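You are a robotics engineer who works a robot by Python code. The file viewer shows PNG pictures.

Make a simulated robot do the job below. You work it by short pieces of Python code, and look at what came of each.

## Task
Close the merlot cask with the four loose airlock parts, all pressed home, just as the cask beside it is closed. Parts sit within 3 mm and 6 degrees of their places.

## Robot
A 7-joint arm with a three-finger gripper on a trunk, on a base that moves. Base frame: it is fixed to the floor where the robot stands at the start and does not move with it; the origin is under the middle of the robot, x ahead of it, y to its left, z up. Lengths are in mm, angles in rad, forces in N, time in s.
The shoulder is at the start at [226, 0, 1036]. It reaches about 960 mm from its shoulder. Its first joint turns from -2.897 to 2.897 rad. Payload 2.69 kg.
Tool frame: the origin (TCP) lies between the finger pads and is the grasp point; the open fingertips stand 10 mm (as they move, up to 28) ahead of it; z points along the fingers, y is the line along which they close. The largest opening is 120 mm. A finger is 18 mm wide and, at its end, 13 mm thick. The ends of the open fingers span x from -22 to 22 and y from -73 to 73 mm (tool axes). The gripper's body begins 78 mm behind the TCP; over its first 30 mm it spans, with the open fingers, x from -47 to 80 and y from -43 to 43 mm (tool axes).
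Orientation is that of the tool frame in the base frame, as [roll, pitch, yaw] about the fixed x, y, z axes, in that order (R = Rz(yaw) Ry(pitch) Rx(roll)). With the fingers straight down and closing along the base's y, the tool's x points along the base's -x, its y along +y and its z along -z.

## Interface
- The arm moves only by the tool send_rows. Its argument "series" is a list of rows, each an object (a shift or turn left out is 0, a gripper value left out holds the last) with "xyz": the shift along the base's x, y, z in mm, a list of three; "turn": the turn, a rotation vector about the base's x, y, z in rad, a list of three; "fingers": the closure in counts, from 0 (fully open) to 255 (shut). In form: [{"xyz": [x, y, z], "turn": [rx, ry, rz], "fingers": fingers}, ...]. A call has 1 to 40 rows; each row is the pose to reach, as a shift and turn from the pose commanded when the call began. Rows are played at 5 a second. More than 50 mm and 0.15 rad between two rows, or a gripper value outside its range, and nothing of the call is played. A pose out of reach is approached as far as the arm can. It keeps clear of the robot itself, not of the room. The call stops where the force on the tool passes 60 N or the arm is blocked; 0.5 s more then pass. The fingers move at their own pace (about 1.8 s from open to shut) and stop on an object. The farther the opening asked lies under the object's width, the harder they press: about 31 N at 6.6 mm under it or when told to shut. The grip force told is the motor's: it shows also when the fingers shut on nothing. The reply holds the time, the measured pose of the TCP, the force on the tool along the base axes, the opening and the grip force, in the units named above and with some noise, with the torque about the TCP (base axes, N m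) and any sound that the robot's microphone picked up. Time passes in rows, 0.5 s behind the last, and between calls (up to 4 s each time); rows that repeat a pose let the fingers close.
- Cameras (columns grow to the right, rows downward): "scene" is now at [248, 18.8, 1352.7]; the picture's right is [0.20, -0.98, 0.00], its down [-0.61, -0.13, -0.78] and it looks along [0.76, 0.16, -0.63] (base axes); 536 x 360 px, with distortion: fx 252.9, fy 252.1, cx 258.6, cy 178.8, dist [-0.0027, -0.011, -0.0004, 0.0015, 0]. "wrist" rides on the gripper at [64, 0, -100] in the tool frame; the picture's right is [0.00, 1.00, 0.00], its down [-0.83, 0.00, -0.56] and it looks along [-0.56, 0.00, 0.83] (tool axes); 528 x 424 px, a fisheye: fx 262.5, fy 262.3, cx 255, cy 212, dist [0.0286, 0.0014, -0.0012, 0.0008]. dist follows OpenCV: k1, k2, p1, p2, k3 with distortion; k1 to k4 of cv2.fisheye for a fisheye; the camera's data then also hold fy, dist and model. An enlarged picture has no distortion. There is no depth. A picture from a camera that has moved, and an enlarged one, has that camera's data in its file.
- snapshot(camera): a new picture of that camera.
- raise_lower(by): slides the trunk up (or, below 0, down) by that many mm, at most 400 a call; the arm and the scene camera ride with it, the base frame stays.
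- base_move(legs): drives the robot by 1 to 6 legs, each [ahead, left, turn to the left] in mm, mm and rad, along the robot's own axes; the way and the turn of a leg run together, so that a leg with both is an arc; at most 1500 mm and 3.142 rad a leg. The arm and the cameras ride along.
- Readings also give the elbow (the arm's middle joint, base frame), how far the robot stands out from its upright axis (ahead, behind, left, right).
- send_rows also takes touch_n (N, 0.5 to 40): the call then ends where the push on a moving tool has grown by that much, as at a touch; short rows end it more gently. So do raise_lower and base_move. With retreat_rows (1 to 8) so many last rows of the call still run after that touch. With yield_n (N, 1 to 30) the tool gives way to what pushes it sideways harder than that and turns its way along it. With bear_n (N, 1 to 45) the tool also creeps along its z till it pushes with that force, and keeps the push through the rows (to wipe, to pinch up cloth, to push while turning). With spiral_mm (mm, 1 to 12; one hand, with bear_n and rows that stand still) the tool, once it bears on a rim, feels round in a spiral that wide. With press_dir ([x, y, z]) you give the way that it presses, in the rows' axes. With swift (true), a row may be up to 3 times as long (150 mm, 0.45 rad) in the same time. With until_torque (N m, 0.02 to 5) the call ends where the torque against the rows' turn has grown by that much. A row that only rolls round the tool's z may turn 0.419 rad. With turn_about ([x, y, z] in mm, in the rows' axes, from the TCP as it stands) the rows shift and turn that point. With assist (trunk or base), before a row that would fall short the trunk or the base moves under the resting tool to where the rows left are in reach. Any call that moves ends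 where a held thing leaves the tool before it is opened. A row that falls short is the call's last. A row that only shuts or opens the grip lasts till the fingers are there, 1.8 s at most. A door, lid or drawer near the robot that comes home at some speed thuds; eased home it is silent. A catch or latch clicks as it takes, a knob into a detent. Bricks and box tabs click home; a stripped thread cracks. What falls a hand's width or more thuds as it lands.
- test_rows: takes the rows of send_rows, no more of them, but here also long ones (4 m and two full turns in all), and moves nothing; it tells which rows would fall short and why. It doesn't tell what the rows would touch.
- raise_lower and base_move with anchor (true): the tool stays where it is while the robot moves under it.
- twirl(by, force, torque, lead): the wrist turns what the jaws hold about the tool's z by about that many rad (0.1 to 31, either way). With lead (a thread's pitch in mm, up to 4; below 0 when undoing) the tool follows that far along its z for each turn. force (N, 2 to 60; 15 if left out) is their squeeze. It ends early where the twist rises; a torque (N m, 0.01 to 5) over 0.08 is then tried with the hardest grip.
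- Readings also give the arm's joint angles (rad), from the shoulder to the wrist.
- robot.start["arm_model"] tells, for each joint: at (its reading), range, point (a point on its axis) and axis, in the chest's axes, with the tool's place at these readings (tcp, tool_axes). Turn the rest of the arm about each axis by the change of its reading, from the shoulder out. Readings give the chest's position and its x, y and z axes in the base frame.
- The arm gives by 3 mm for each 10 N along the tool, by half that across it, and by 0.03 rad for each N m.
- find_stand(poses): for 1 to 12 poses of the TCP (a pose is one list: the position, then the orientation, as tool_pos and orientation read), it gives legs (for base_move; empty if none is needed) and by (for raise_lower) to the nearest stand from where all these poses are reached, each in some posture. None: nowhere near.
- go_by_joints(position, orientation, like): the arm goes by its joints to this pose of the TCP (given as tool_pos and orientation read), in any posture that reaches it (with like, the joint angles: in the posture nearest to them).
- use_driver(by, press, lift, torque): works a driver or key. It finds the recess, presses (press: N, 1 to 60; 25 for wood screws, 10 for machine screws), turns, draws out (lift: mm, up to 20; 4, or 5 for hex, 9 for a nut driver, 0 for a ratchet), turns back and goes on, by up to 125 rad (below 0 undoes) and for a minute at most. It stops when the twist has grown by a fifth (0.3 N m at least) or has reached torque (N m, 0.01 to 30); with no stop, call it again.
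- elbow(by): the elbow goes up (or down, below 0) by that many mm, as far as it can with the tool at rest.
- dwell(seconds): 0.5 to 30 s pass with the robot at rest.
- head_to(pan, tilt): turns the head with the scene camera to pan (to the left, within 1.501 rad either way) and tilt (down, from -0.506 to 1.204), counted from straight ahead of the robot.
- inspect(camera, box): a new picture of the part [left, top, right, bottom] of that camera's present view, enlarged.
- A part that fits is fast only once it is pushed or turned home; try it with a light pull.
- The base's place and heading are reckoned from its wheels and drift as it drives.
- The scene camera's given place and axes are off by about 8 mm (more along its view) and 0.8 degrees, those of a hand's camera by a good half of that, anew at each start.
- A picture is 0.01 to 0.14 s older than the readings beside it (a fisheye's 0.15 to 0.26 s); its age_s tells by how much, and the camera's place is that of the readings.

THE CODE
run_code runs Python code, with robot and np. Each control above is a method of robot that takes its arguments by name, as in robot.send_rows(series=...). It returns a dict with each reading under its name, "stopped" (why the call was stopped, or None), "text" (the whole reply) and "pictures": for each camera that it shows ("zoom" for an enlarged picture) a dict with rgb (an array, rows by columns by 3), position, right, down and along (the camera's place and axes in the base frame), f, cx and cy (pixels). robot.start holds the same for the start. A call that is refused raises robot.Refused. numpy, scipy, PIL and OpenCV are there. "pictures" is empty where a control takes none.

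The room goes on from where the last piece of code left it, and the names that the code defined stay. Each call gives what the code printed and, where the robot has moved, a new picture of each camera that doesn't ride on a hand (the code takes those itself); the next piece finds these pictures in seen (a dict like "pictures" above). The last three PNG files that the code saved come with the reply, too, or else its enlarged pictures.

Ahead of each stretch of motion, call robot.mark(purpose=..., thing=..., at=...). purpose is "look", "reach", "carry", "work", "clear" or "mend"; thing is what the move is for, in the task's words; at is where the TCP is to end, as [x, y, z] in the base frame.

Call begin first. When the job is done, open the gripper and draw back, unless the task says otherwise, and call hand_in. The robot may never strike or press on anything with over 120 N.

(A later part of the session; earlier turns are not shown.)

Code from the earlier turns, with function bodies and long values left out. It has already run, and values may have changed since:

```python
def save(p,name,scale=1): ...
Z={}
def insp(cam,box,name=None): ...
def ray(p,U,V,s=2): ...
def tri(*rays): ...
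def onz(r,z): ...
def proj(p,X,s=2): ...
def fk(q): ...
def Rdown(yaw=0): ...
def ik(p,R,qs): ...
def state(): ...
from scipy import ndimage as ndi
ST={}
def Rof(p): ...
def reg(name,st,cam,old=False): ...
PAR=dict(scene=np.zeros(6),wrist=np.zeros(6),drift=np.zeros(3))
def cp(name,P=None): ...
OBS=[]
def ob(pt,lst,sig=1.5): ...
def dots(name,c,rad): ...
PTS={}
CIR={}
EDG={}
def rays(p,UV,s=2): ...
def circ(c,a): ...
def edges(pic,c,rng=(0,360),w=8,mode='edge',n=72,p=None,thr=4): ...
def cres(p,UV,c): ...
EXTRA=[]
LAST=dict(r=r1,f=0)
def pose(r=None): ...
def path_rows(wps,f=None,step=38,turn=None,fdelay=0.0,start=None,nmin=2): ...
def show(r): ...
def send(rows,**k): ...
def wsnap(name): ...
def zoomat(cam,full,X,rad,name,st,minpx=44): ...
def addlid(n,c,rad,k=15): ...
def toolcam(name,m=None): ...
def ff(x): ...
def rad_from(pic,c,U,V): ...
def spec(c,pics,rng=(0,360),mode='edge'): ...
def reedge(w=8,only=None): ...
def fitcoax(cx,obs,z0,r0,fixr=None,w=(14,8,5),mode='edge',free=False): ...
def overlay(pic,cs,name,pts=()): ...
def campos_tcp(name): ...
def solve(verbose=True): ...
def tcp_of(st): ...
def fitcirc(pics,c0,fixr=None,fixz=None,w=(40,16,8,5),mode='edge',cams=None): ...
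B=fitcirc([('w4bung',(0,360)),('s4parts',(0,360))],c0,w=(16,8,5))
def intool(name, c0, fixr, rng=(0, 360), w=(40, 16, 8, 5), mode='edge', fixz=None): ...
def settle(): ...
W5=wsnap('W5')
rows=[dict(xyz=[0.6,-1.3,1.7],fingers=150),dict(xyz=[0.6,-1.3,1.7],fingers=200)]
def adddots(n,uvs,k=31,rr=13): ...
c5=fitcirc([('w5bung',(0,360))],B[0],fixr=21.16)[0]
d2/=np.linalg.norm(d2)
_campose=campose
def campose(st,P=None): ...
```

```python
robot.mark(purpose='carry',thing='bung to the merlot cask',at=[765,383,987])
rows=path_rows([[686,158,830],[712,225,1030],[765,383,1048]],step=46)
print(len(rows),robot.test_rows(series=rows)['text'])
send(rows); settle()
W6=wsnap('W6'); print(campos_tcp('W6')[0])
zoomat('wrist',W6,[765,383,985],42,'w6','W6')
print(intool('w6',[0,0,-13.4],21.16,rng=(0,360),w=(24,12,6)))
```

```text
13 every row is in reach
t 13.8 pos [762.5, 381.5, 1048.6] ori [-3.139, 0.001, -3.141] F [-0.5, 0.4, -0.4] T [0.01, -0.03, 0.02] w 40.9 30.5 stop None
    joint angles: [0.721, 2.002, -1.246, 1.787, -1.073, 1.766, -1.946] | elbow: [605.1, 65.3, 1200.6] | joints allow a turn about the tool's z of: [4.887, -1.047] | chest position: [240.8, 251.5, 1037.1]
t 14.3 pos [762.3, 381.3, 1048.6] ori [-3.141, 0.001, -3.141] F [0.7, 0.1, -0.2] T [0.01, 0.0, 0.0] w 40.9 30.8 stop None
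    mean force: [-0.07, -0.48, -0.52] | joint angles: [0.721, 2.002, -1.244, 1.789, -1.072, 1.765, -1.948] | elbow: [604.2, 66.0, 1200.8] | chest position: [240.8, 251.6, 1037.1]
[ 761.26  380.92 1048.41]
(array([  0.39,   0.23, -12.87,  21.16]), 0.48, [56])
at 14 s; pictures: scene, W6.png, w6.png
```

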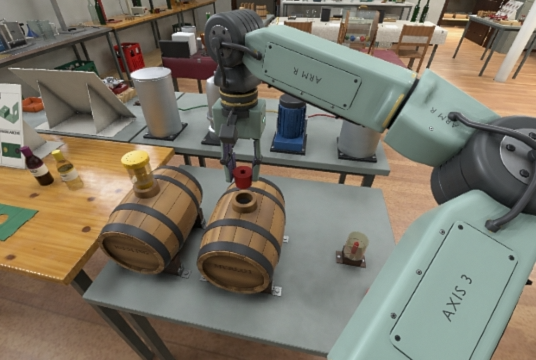

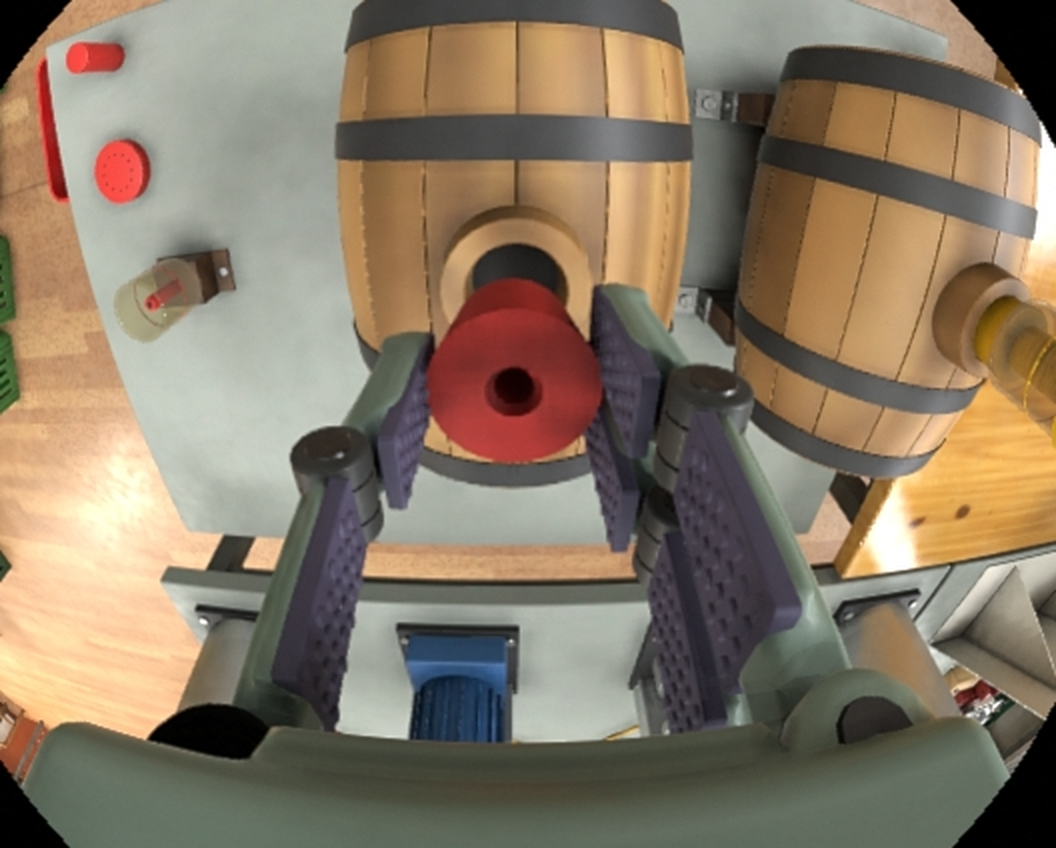

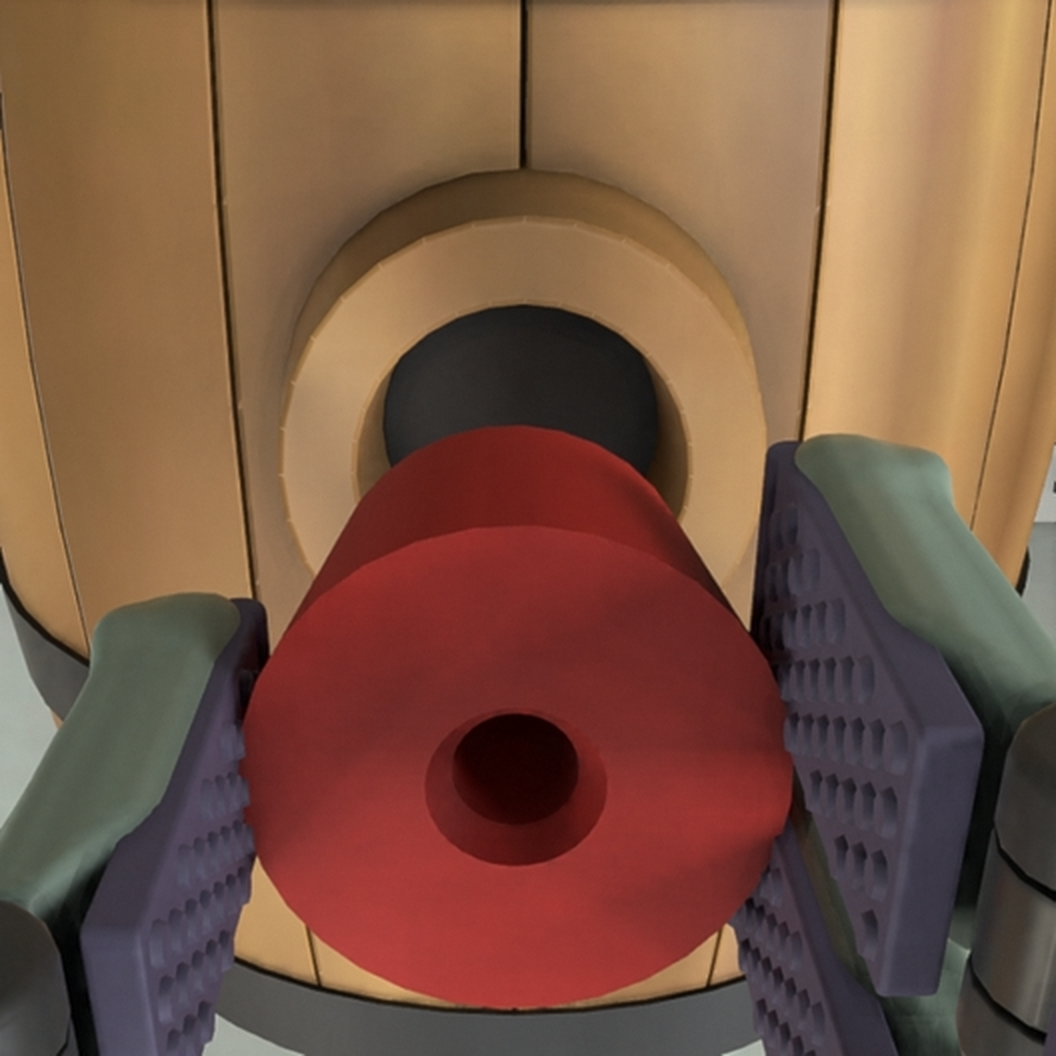

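```python
hI=intool('w6',[3,2,-93],19.67,rng=(-100,100),w=(30,14,6)); hO=intool('w6',[3,2,-93],28.83,rng=(-105,105),w=(24,12,6))
print(hI,hO)
print('bung bottom',intool('w6',[0.4,0.2,-46.7],17.2,rng=(-55,55),w=(24,12,6),fixz=-46.7))
zoomat('wrist',W6,[764,633,972],34,'w6ref','W6')
zoomat('wrist',W6,[816,93,770],50,'w6body','W6')
zoomat('wrist',W6,CIR['lidT'][:3],40,'w6lid','W6',minpx=36)
print(proj(cp('w6body'),[PTS['tube'],PTS['screwL']]),proj(cp('w6lid'),[PTS[f'ld{i}'] for i in range(0,12,2)]))
print(tcp_of('W6'))
```

```text
(array([  4.13,   1.78, -93.14,  19.67]), 0.23, [60]) (array([  4.22,   1.98, -94.44,  28.83]), 0.69, [59])
bung bottom (array([  0.34,   0.19, -46.7 ,  17.2 ]), 0.23, [60])
[[524.61 651.06]
 [879.05 548.92]] [[650.85 706.41]
 [699.2  666.91]
 [663.06 577.28]
 [574.75 526.54]
 [525.92 569.39]
 [565.82 659.48]]
(array([ 761.26,  380.92, 1048.41]), array([[-1.  , -0.01, -0.  ],
       [-0.01,  1.  ,  0.  ],
       [ 0.  ,  0.  , -1.  ]]))
at 14 s; pictures: w6ref.png, w6body.png, w6lid.png
```

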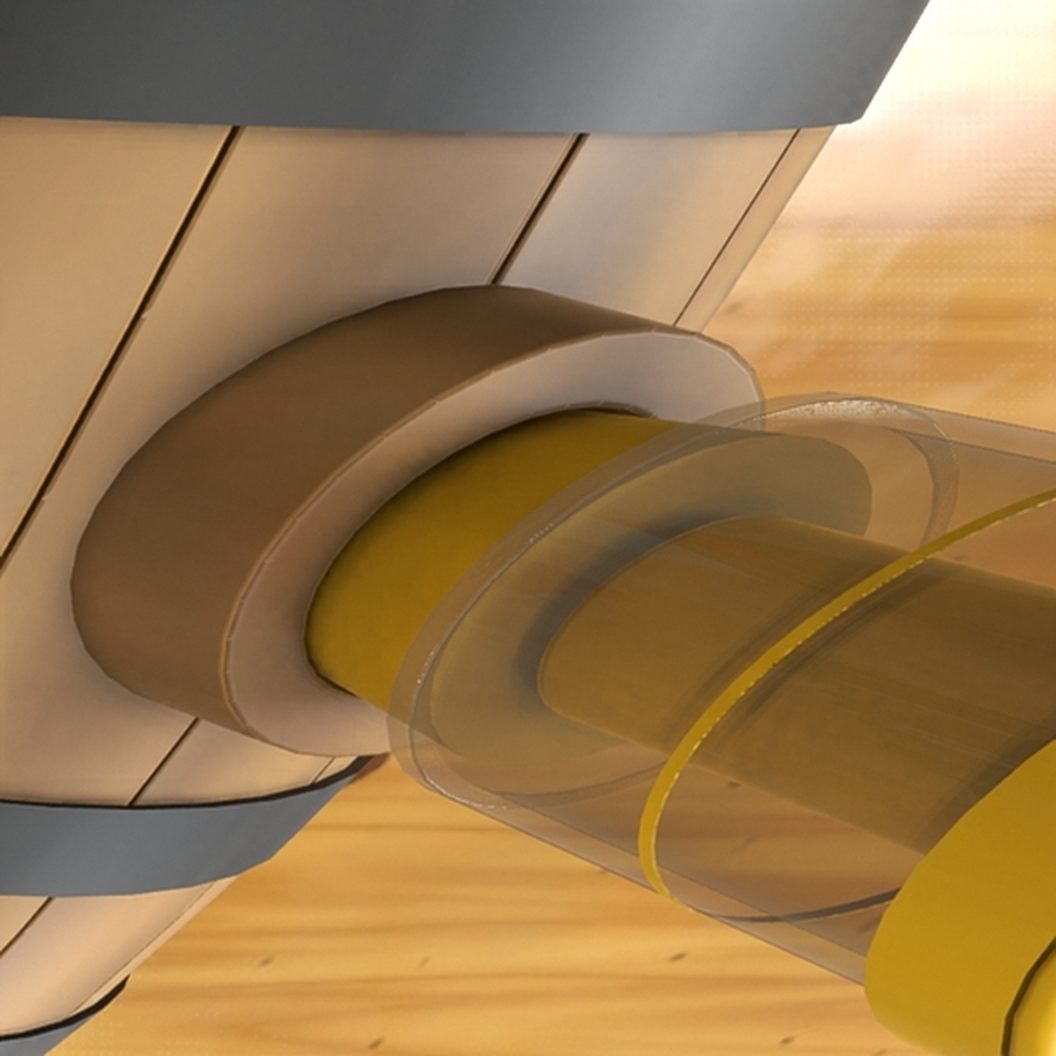

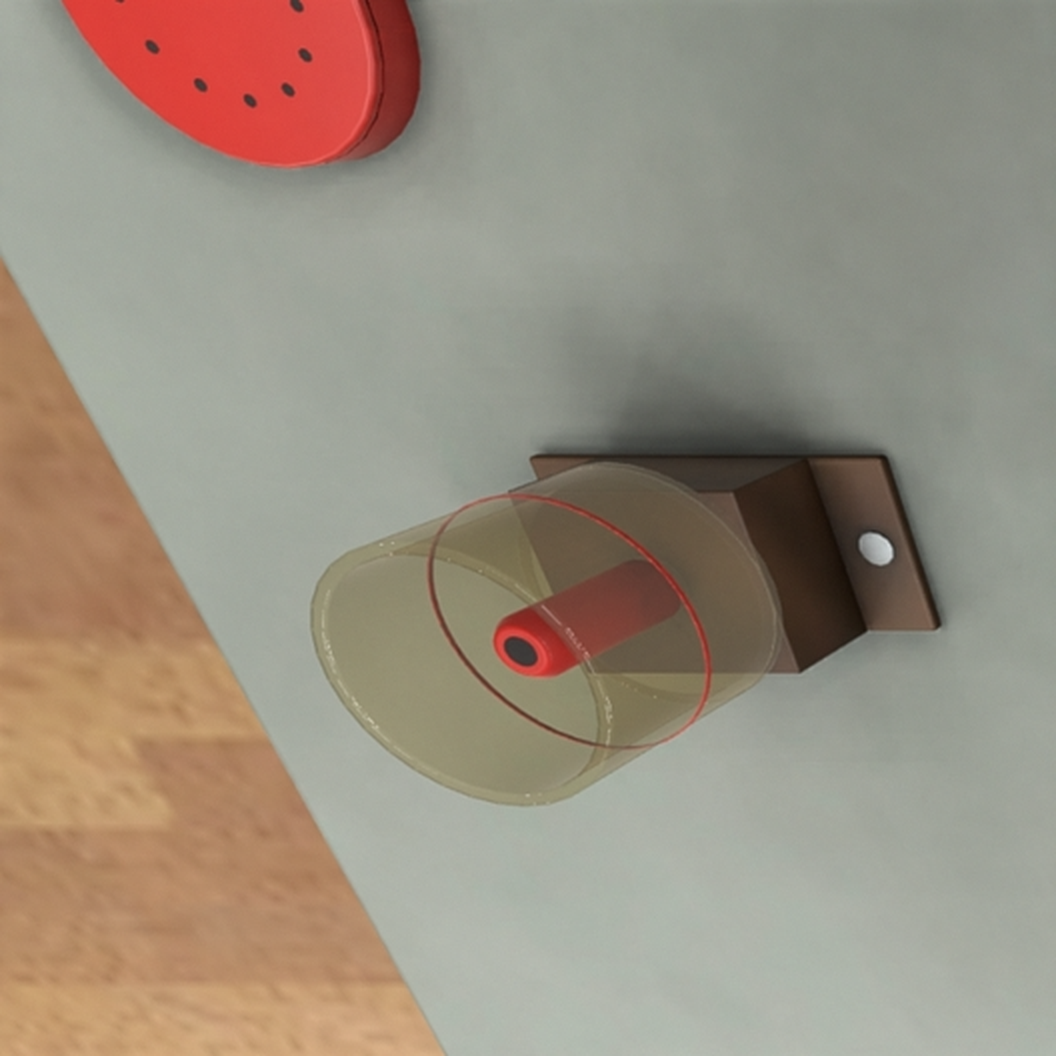

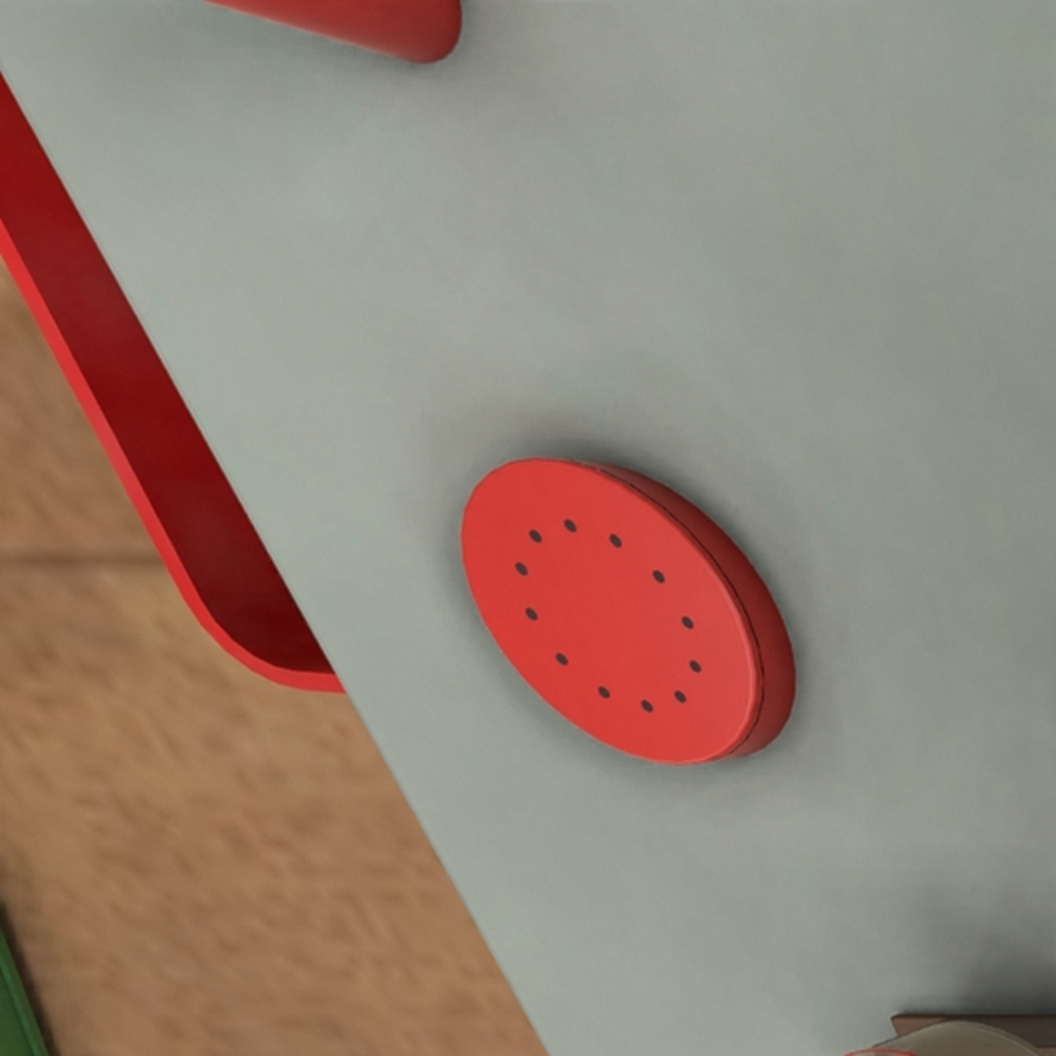

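```python
adddots('w6lid',[(647,706),(695,666),(658,577),(570,525),(521,569),(562,659)],k=21,rr=8)
ob('tube',[('w6body',520,652)]); ob('screwL',[('w6body',875,548)])
for c,rng in(('holeI',(-100,100)),('holeO',(-105,105))):
    cc=fitcirc([('w6',rng)],CIR[c],fixr=CIR[c][3],w=(24,12,6))[0]; EDG[c,'w6']=edges('w6',cc,rng,6,n=40)
solve(False); print(CIR['holeI'],CIR['holeO'],tcp_of('W6')[0],PAR['wrist'])
col=fitcirc([('w6ref',(-90,90)),('ref1',(-100,100)),('ref0',(-100,100))],[763,633,955.3,28.83],fixr=28.83,w=(30,14,6)); print('ref collar',col)
rc=col[0][:2]
rbt=fitcoax(rc,[('w6ref',(-90,-50))],973,21.16,fixr=21.16,w=(20,10,6)); print('bung top',rbt)
rb=fitcoax(rc,[('w6ref',(-60,40))],973,25.9,fixr=25.9,w=(14,8,5)); print('body bottom',rb)
rbe=fitcoax(rc,[('w6ref',(-70,70)),('ref1',(-70,70))],977,12.9,fixr=12.9); print('bell bottom',rbe)
rln=fitcoax(rc,[('w6ref',(-60,60)),('ref1',(-70,70))],1002,26.1,fixr=26.1,mode='red',w=(24,14,10)); print('line',rln)
rlb=fitcoax(rc,[('w6ref',(-10,70)),('ref1',(-70,70))],1024,28.9,fixr=28.9,w=(24,14,6)); print('lid bottom',rlb)
rlt=fitcoax(rc,[('ref0',(100,260)),('ref1',(100,260))],1036,28.84,fixr=28.84); print('lid top',rlt)
overlay('w6ref',[col[0],rbt[0],rb[0],rbe[0],rln[0],rlb[0]],'o1.png')
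rows=path_rows([[3.8,1.7,-20],[3.8,1.7,-41]],start=[0,0,0],step=20)
send(rows)
r=send([dict(xyz=[0,0,-d]) for d in (5,10,14,17,20,22,24,26)],touch_n=6)
```

```text
[765.35 383.28 955.13  19.67] [765.25 383.43 955.11  28.81] [ 761.25  381.31 1048.55] [-0.94 -1.55  4.77  2.58  1.6   2.04]
ref collar (array([765.05, 634.15, 954.76,  28.83]), 1.66, [50, 58, 59])
bung top (array([765.05, 634.15, 969.98,  21.16]), np.float64(1.22), [33])
body bottom (array([765.05, 634.15, 973.39,  25.9 ]), np.float64(0.61), [38])
bell bottom (array([765.05, 634.15, 976.22,  12.9 ]), np.float64(1.42), [33, 40])
line (array([ 765.05,  634.15, 1001.92,   26.1 ]), np.float64(1.19), [8, 6])
lid bottom (array([ 765.05,  634.15, 1023.66,   28.9 ]), np.float64(1.21), [35, 39])
lid top (array([ 765.05,  634.15, 1035.76,   28.84]), np.float64(0.65), [40, 40])
t 15.2 pos [767.2, 384.2, 1007.6] ori [-3.139, 0.001, -3.139] F [0.4, -1.5, -0.1] T [0.02, -0.03, 0.01] w 40.9 30.7 stop None
    joint angles: [0.717, 1.951, -1.302, 1.843, -1.131, 1.709, -1.929] | elbow: [611.3, 62.6, 1180.6] | joints allow a turn about the tool's z of: [4.887, -1.047] | chest position: [240.9, 251.6, 1037.1]
t 16.6 pos [766.9, 381.8, 995.1] ori [-3.141, -0.001, -3.141] F [-2.4, -0.1, -2.9] T [-0.04, 0.05, -0.03] w 40.9 30.6 stop stopped in row 5: the force on the tool changed by as much as was asked; the commanded pose now lies on the row's line, as far along as the tool got
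    joint angles: [0.721, 1.934, -1.319, 1.861, -1.148, 1.693, -1.925] | elbow: [613.1, 58.9, 1173.3] | joints allow a turn about the tool's z of: [4.887, -1.047] | chest position: [240.9, 251.6, 1036.9] | stopped in row 5: the force on the tool changed by as much as was asked; the commanded pose now lies on the row's line, as far along as the tool got
at 17 s; pictures: scene, o1.png
```

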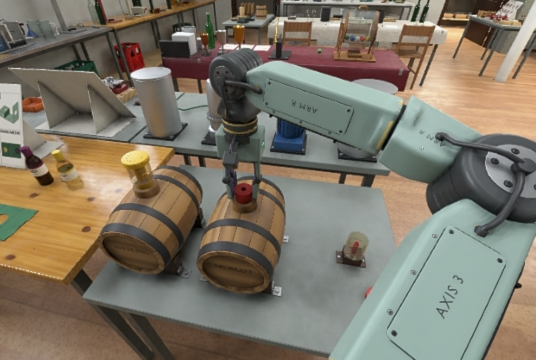

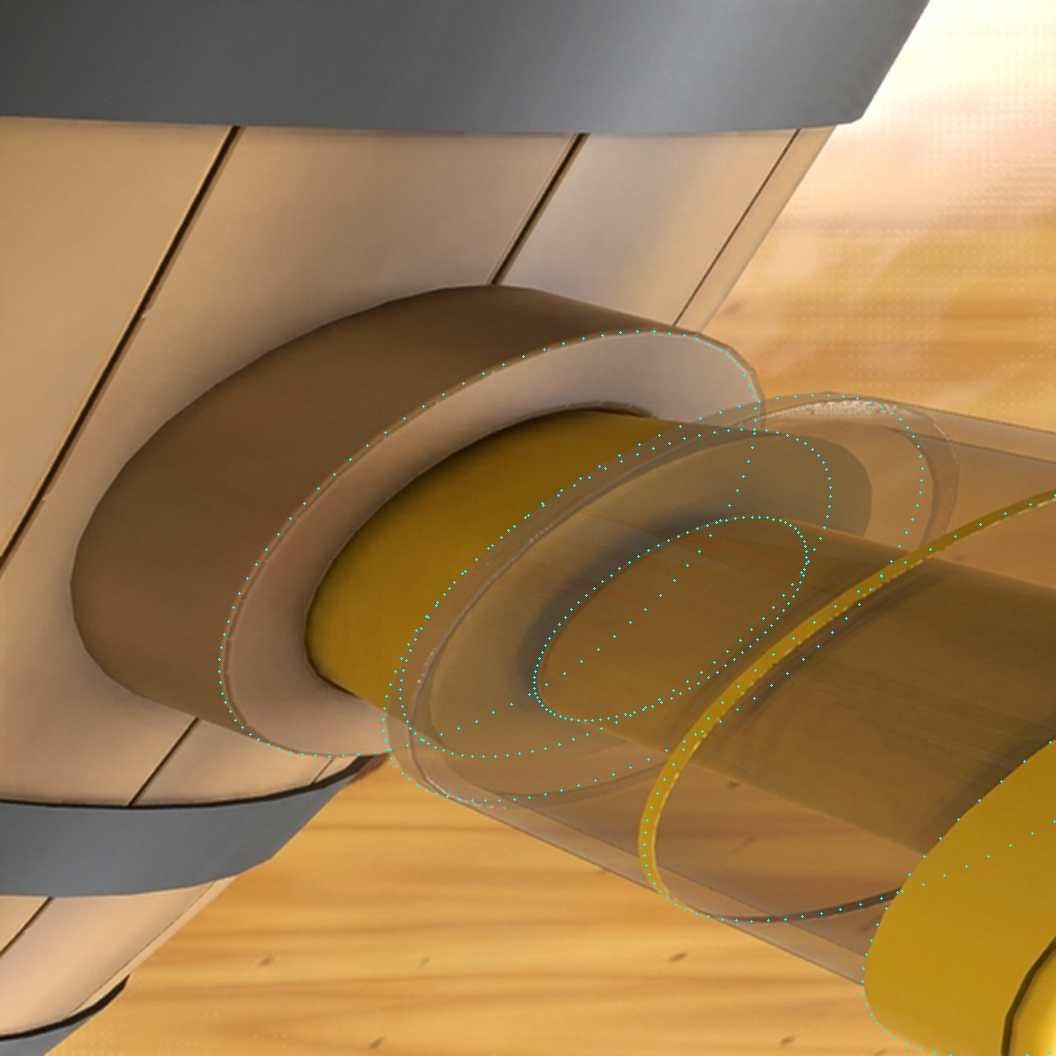

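```python
W7=wsnap('W7'); print(campos_tcp('W7')[0])
zoomat('wrist',W7,[765,383,965],38,'w7','W7')
print(intool('w7',[0.4,0.2,-13],21.16,w=(24,12,6)))
print(intool('w7',[0,0,-40],28.83,rng=(-70,70),w=(40,20,10,6)))
insp('scene',[214,172,274,220],'s7'); reg('s7','S7','scene')
```

```text
[765.37 382.86 995.26]
(array([  0.99,   0.21, -13.85,  21.16]), 1.13, [57])
(array([ -0.87,   0.21, -37.99,  28.83]), 1.81, [59])
at 17 s; pictures: W7.png, w7.png, s7.png
```

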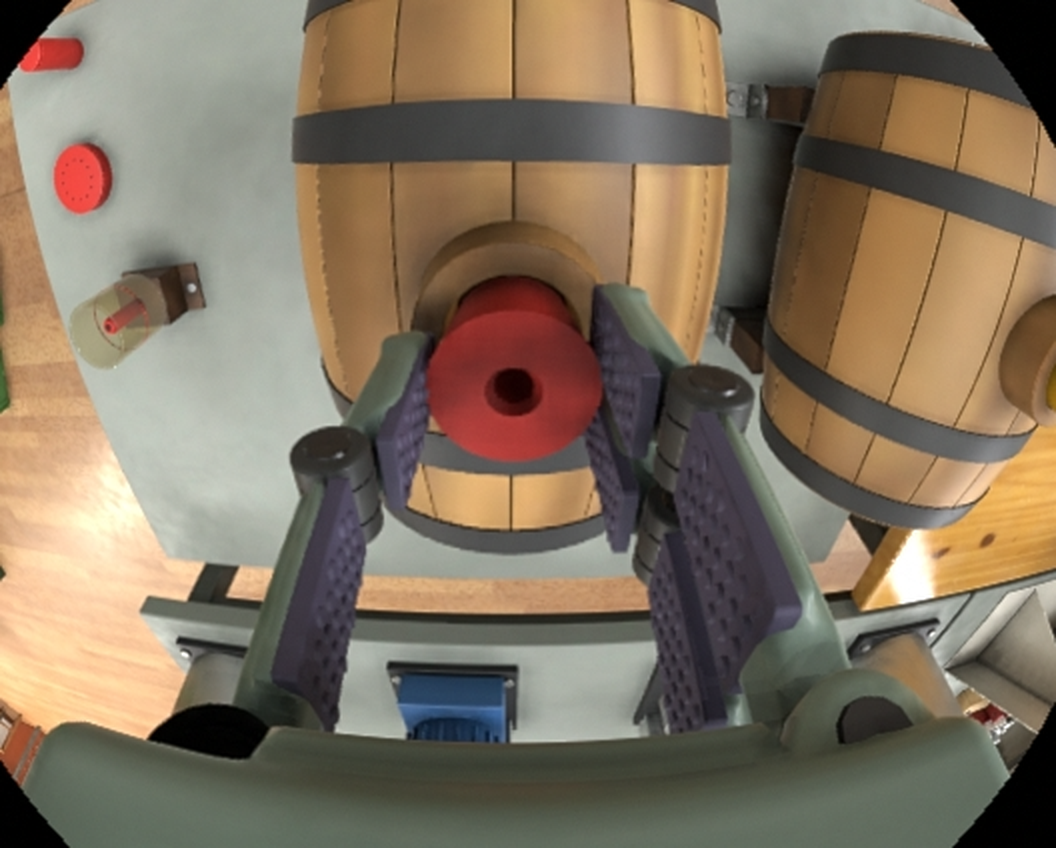

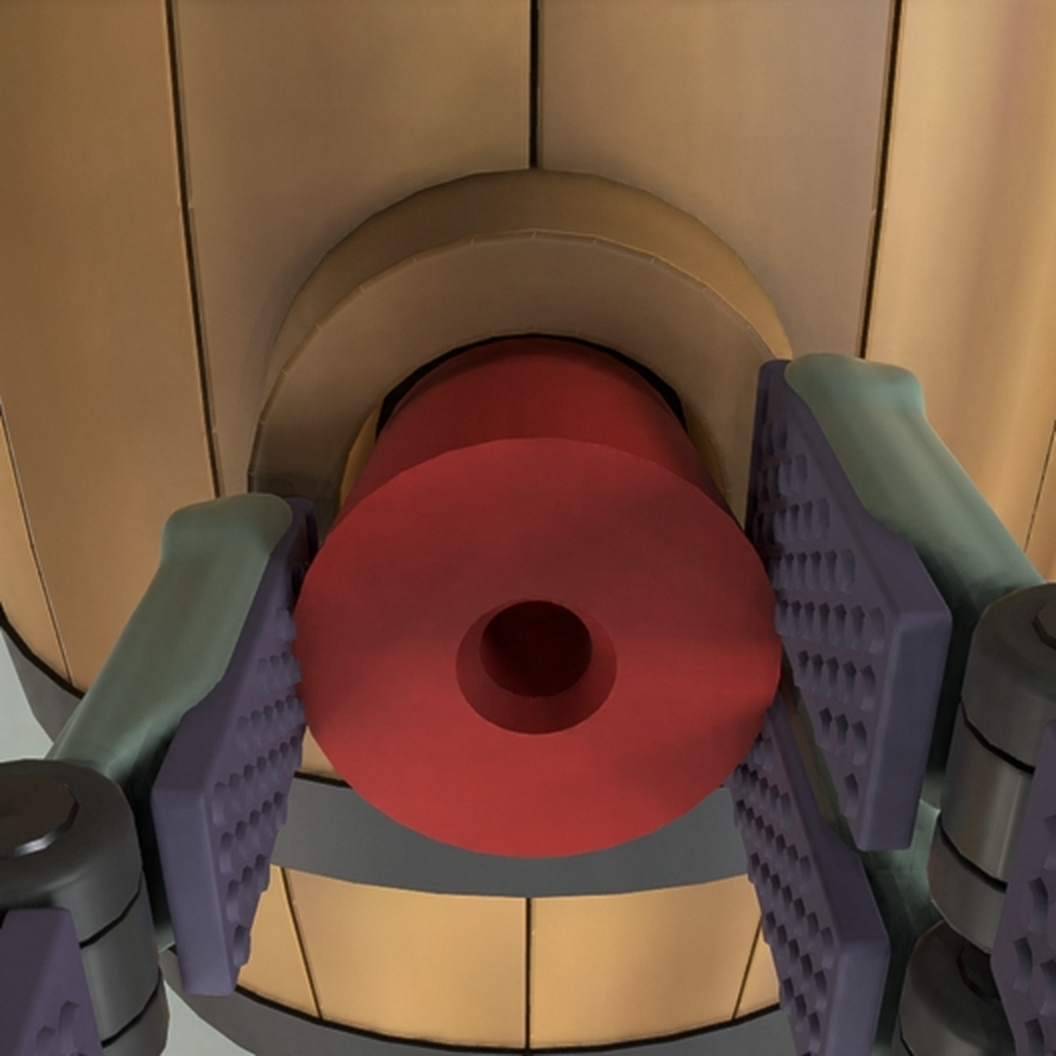

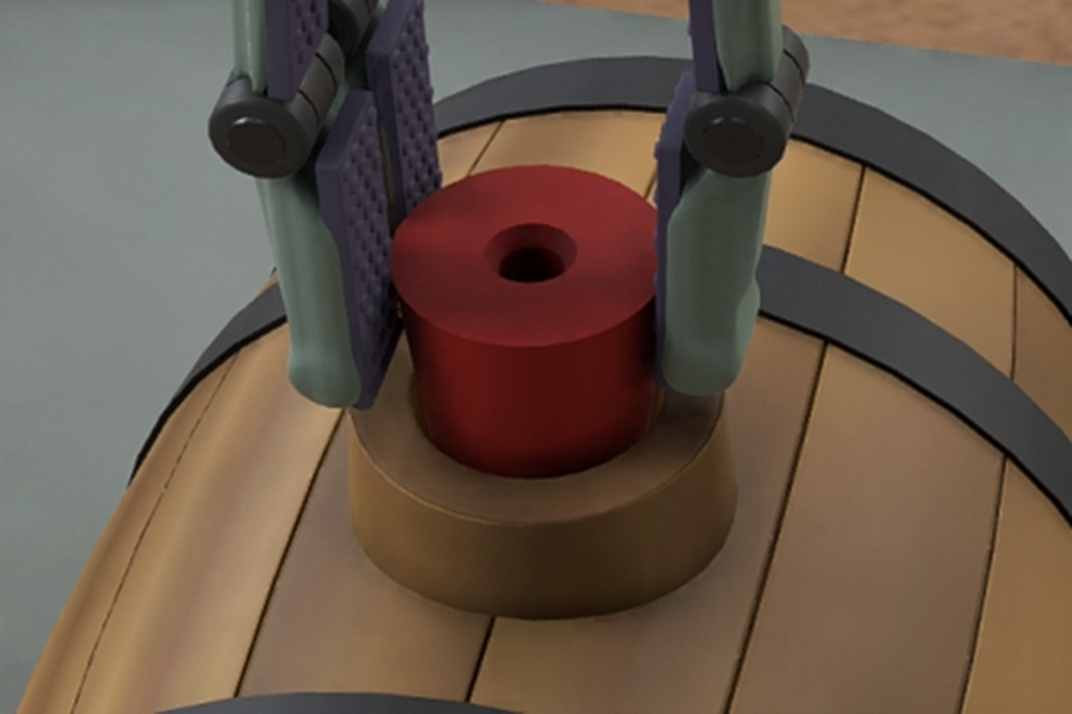

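```python
robot.mark(purpose='work',thing='press the bung home',at=[765,383,986])
r=send([dict(xyz=[0,0,0])]*8,bear_n=30)
W8=wsnap('W8'); print(campos_tcp('W8')[0])
zoomat('wrist',W8,[765,383,965],38,'w8','W8')
print(intool('w8',[0.4,0.2,-13],21.16,w=(24,12,6)))
insp('scene',[214,172,274,220],'s8'); reg('s8','S8','scene')
def bungheight(pic,z0=974):
    col=fitcirc([(pic,(-75,75))],CIR['holeO'],fixr=CIR['holeO'][3],fixz=CIR['holeO'][2],w=(14,8,5))
    t=fitcoax(col[0][:2],[(pic,(0,360))],z0,21.17,fixr=21.17,w=(40,20,10,5))
    return col,t
print(bungheight('s8'))
```

```text
t 18.4 pos [767.0, 382.4, 984.6] ori [-3.141, 0.005, 3.141] F [-0.9, -1.9, 29.0] T [-0.05, 0.19, 0.03] w 40.6 31.3 stop None
    mean force: [-1.19, -1.31, 15.77] | joint angles: [0.721, 1.916, -1.339, 1.876, -1.173, 1.676, -1.92] | elbow: [614.9, 61.1, 1168.1] | joints allow a turn about the tool's z of: [4.887, -1.047] | chest position: [237.6, 251.9, 1036.8] | heard: snap
[766.78 381.52 983.41]
(array([  1.05,   0.25, -13.78,  21.16]), 1.21, [59])
((array([765.66, 382.97, 955.11,  28.81]), 0.39, [50]), (array([765.66, 382.97, 972.8 ,  21.17]), np.float64(1.32), [35]))
at 18 s; pictures: scene, W8.png, w8.png, s8.png
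```

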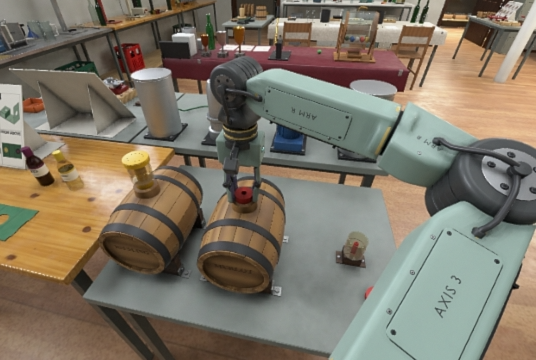

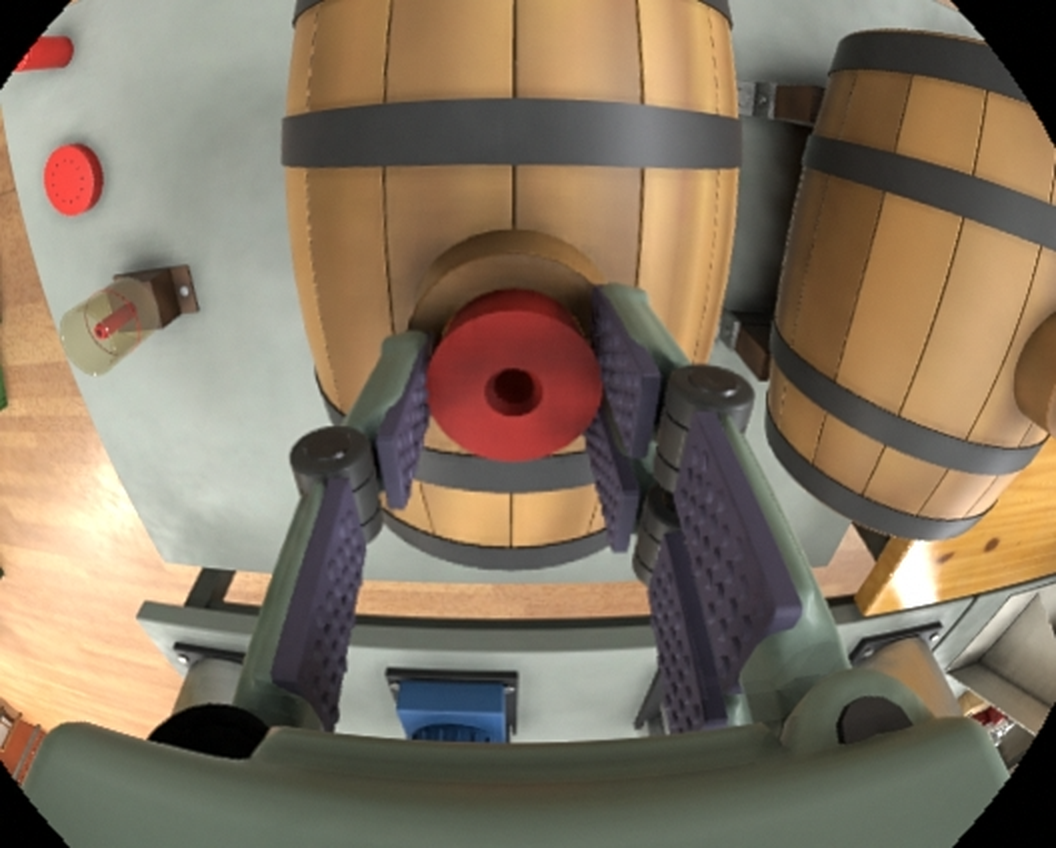

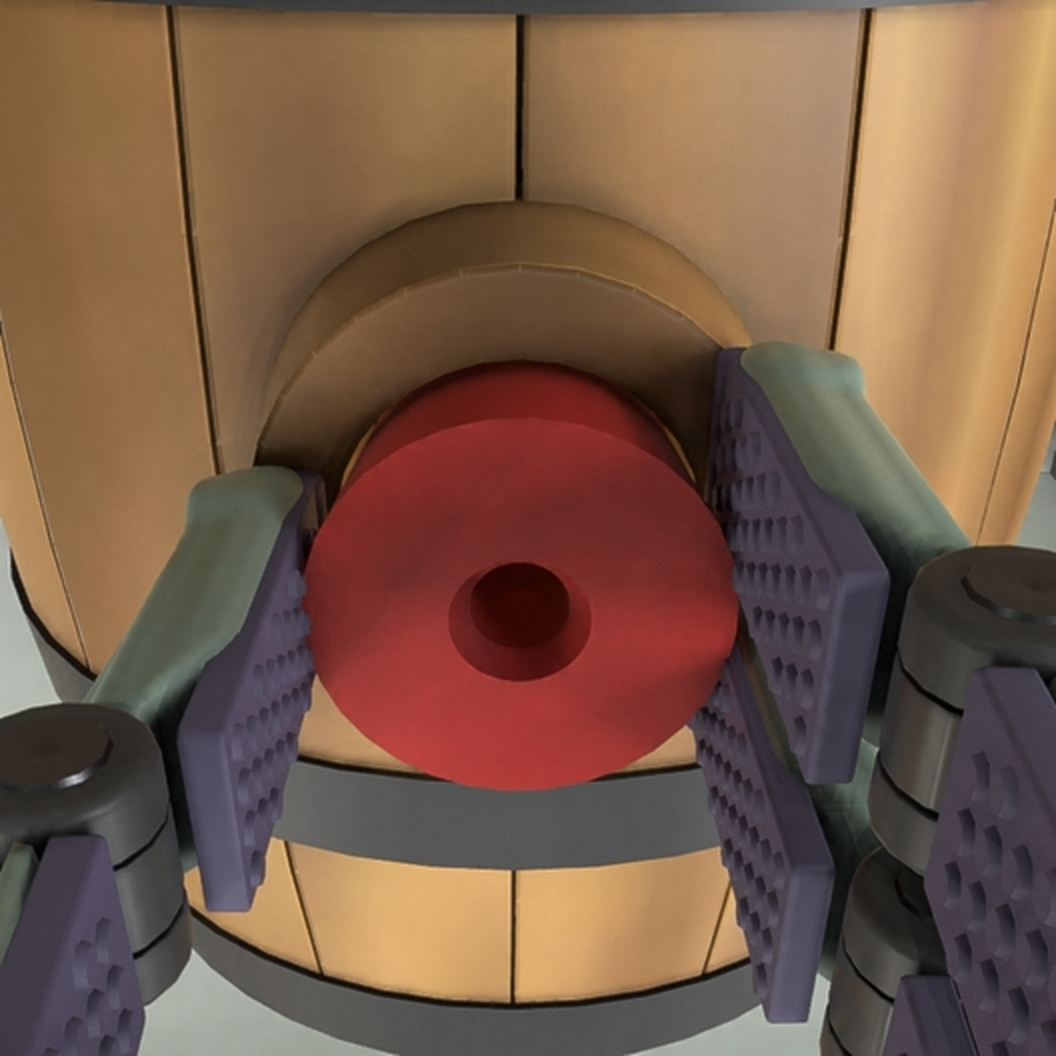

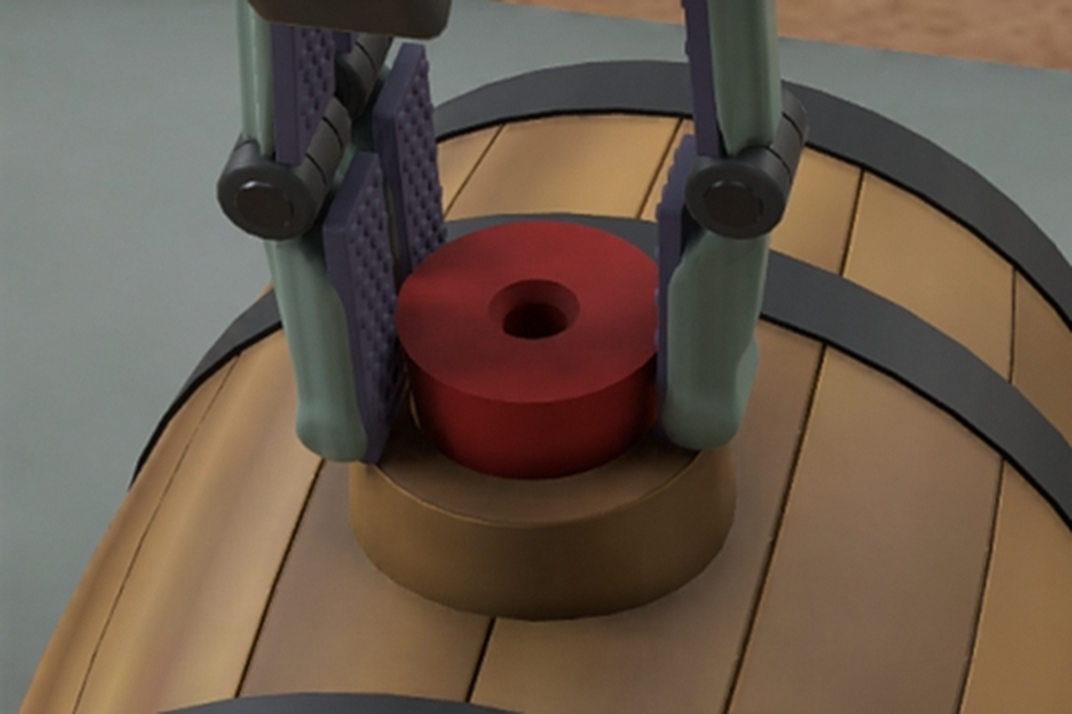

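```python
robot.mark(purpose='clear',thing='bung',at=[766,382,1015])
send([dict(xyz=[0,0,4.5]),dict(xyz=[0,0,8.5]),dict(xyz=[0,0,8.5],fingers=125)])
robot.mark(purpose='reach',thing='airlock body',at=[816,93,802])
rows=path_rows([[767,380,1025],[790,230,1010],[815,96,900],[816,93,862]],f=92,step=46)
print(len(rows),robot.test_rows(series=rows)['text'])
send(rows); settle()
W9=wsnap('W9'); print(campos_tcp('W9')[0])
zoomat('wrist',W9,[816,93,785],42,'w9','W9')
insp('scene',[214,172,274,220],'s9'); reg('s9','S9','scene'); print(bungheight('s9'))
```

```text
t 20.1 pos [767.6, 382.2, 978.8] ori [-3.141, 0.005, 3.141] F [-0.6, -0.4, -0.3] T [0.05, 0.03, 0.03] w 61.2 0.1 stop None
    joint angles: [0.726, 1.913, -1.342, 1.888, -1.178, 1.667, -1.915] | elbow: [615.3, 56.9, 1165.2] | joints allow a turn about the tool's z of: [4.887, -1.047] | chest position: [239.9, 252.7, 1036.2]
12 every row is in reach
t 23.1 pos [818.8, 91.1, 859.1] ori [3.139, 0.0, -3.137] F [-0.2, 0.7, -0.1] T [0.03, 0.03, 0.0] w 75.5 0.0 stop None
    joint angles: [1.223, 1.63, -1.471, 1.78, -1.491, 1.655, -2.578] | elbow: [494.3, -71.2, 1060.6] | joints allow a turn about the tool's z of: [5.76, -0.349] | chest position: [239.9, 252.8, 1036.6]
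t 23.6 pos [818.8, 91.1, 859.4] ori [3.139, 0.0, -3.137] F [0.1, 0.0, 0.6] T [-0.03, 0.01, -0.02] w 75.5 0.1 stop None
    mean force: [-0.06, 0.08, 0.0] | joint angles: [1.225, 1.63, -1.471, 1.78, -1.491, 1.655, -2.578] | elbow: [494.3, -71.2, 1060.6] | chest position: [239.9, 252.7, 1036.6]
[818.63  92.08 860.36]
((array([765.38, 383.4 , 955.11,  28.81]), 0.51, [60]), (array([765.38, 383.4 , 972.36,  21.17]), np.float64(3.26), [39]))
at 24 s; pictures: scene, W9.png, w9.png, s9.png
```

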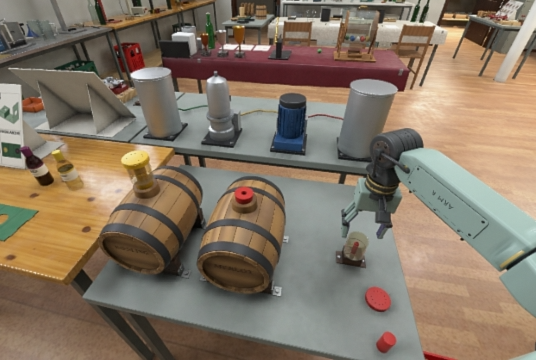

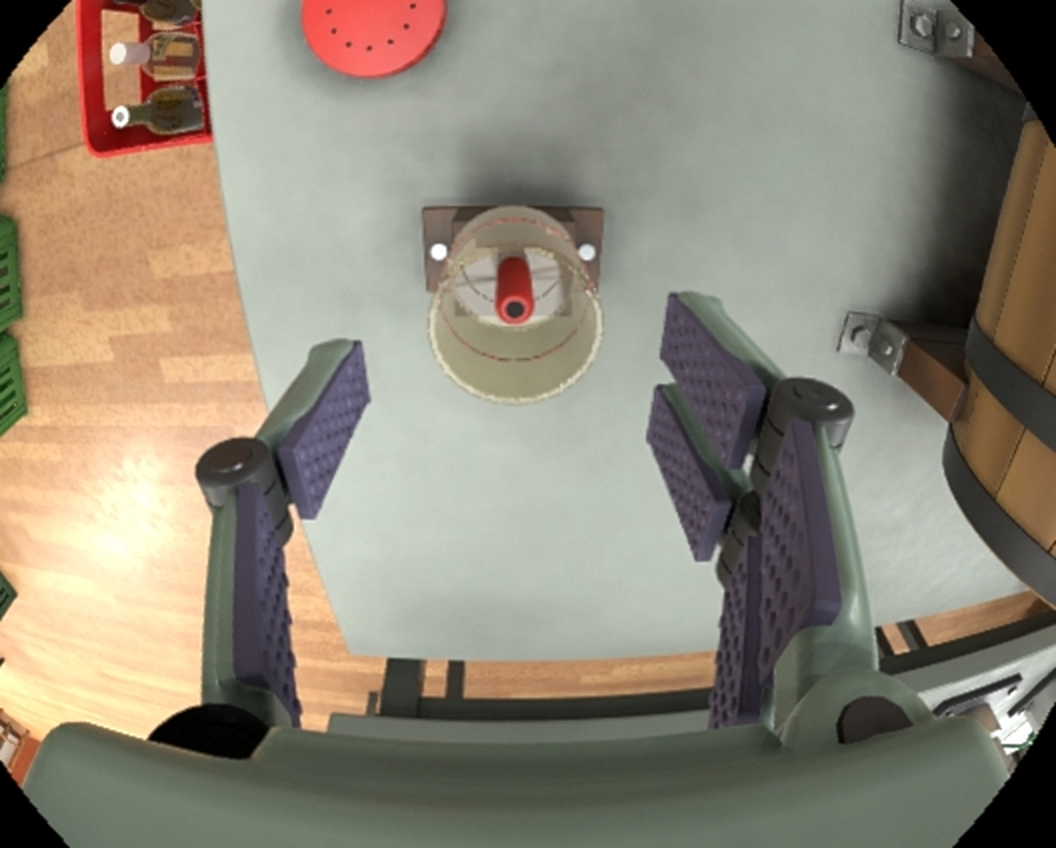

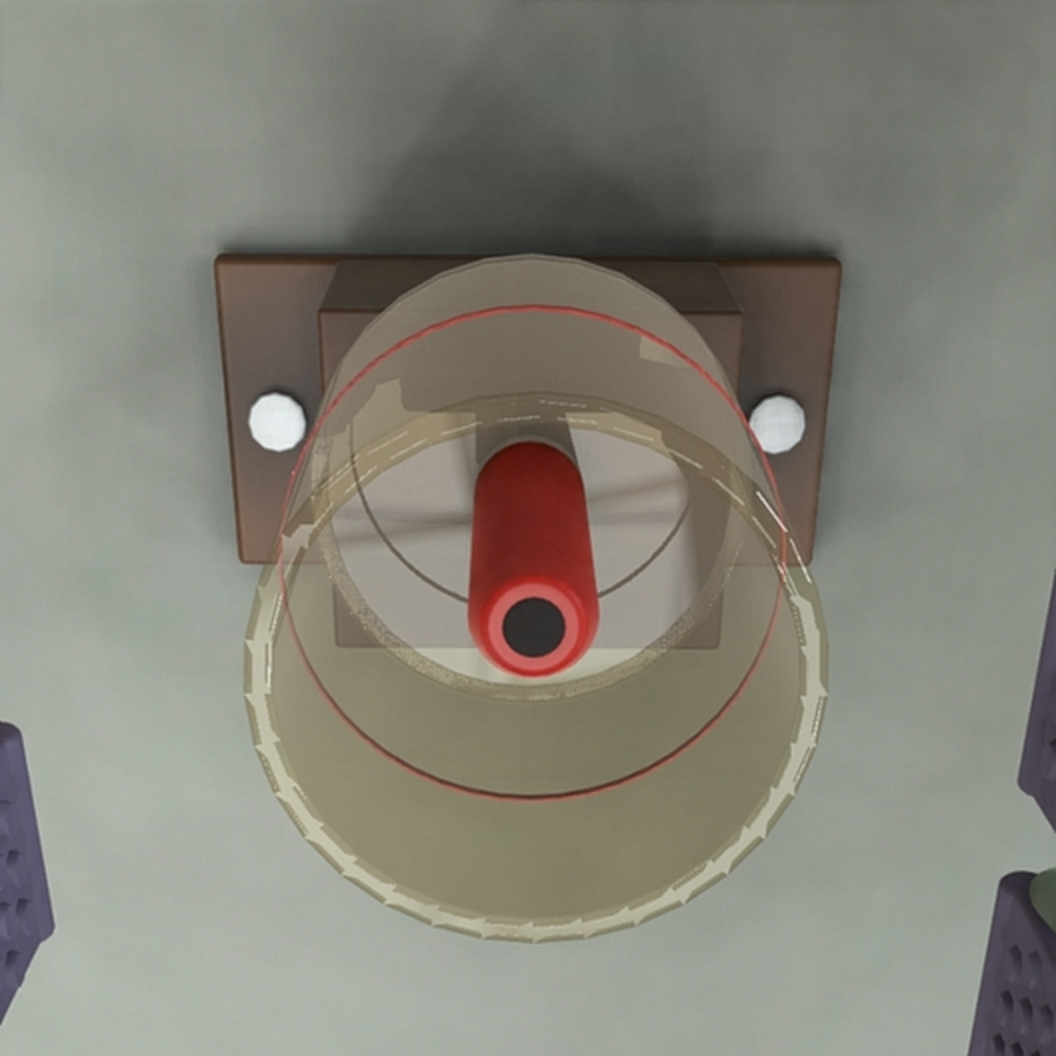

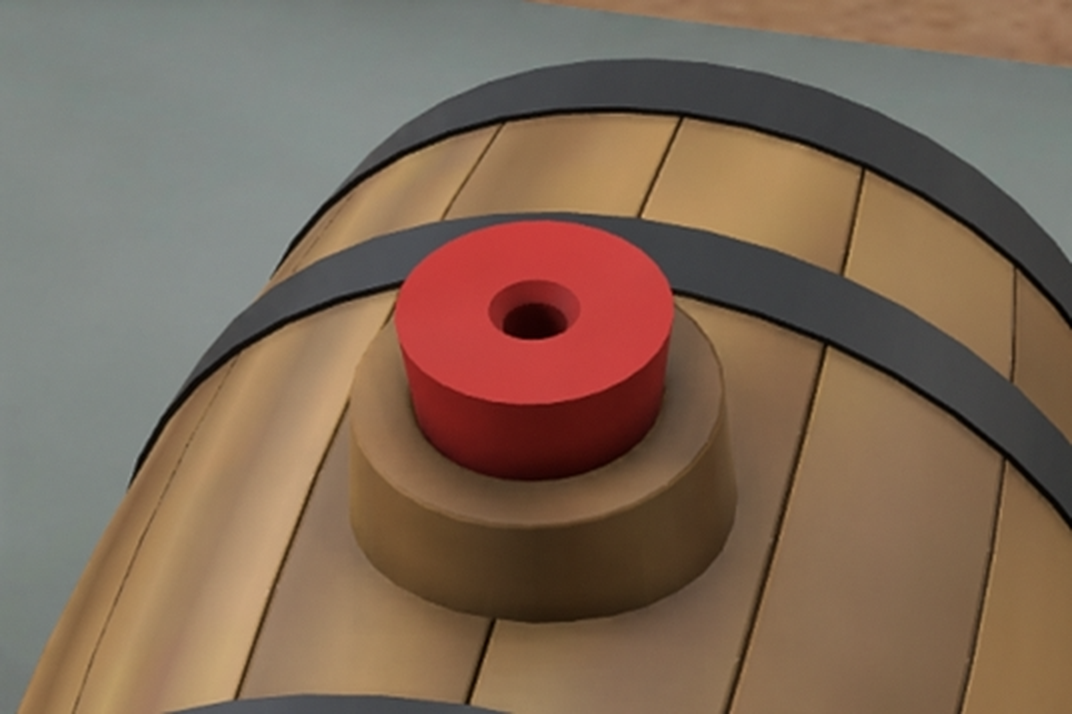

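```python
ob('tube',[('w9',534,627)]); ob('screwL',[('w9',777,424)],2); ob('screwR',[('w9',277,422)],2)
CIR['line']=np.array([816,93.1,781.2,26.1])
for p in ['body0','wb1','parts1','w9','w6body']:
    cc=fitcirc([(p,(0,360))],CIR['line'],fixr=26.1,fixz=781.2,w=(24,12,8),mode='red')[0]; EDG['line',p]=edges(p,cc,(0,360),8,'red',n=40)
solve(False); print(CIR['line'],PTS['tube'],tcp_of('W9')[0],CIR['holeO'],PAR['wrist'])
rim=fitcoax(CIR['line'],[(p,(110,250)) for p in['body0','wb1','parts1','w9','w6body']],812.6,25.9,w=(10,6,4)); print('rim',rim)
bot=fitcoax(CIR['line'],[('w9',(-50,50)),('w5screw',(0,30))],752.4,25.9,fixr=rim[0][3],w=(10,6,4)); print('bot',bot)
RL=CIR['line'][3]; RB=rim[0][3]
print('line in tool',intool('w9',[-2.6,1,-79],RL,w=(24,12,8),mode='red'))
print('rim in tool',intool('w9',[-2.6,1,-47.6],RB,rng=(110,250),w=(16,8,5)))
print(fitcirc([('s9',(0,360))],[765.4,383.4,972.4,21.17],fixr=21.17,fixz=972.6,w=(16,8,5)))
print(fitcirc([('s9',(0,360))],[765.4,383.4,972.4,21.17],fixr=21.17,w=(16,8,5)))
print(fitcirc([('s9',(-90,90))],CIR['holeO'],fixr=CIR['holeO'][3],fixz=CIR['holeO'][2],w=(16,8,5)))
```

```text
[816.31  93.19 781.65  26.15] [816.24  93.2  796.94] [817.71  92.04 859.26] [765.29 383.58 955.3   28.81] [-0.93 -1.52  4.77  2.74  1.93  1.53]
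rim (array([816.31,  93.19, 813.65,  25.41]), np.float64(0.56), [40, 34, 39, 28, 40])
bot (array([816.31,  93.19, 752.77,  25.41]), np.float64(0.39), [5, 34])
line in tool (array([ -1.28,   1.06, -77.54,  26.15]), 0.12, [60])
rim in tool (array([ -0.61,   1.08, -47.65,  25.41]), 0.67, [53])
(array([765.83, 382.93, 972.6 ,  21.17]), 1.13, [56])
(array([770.62, 384.34, 967.73,  21.17]), 1.15, [55])
(array([765.4 , 383.49, 955.3 ,  28.81]), 0.58, [57])
at 24 s; pictures: none, as the robot has not moved
```

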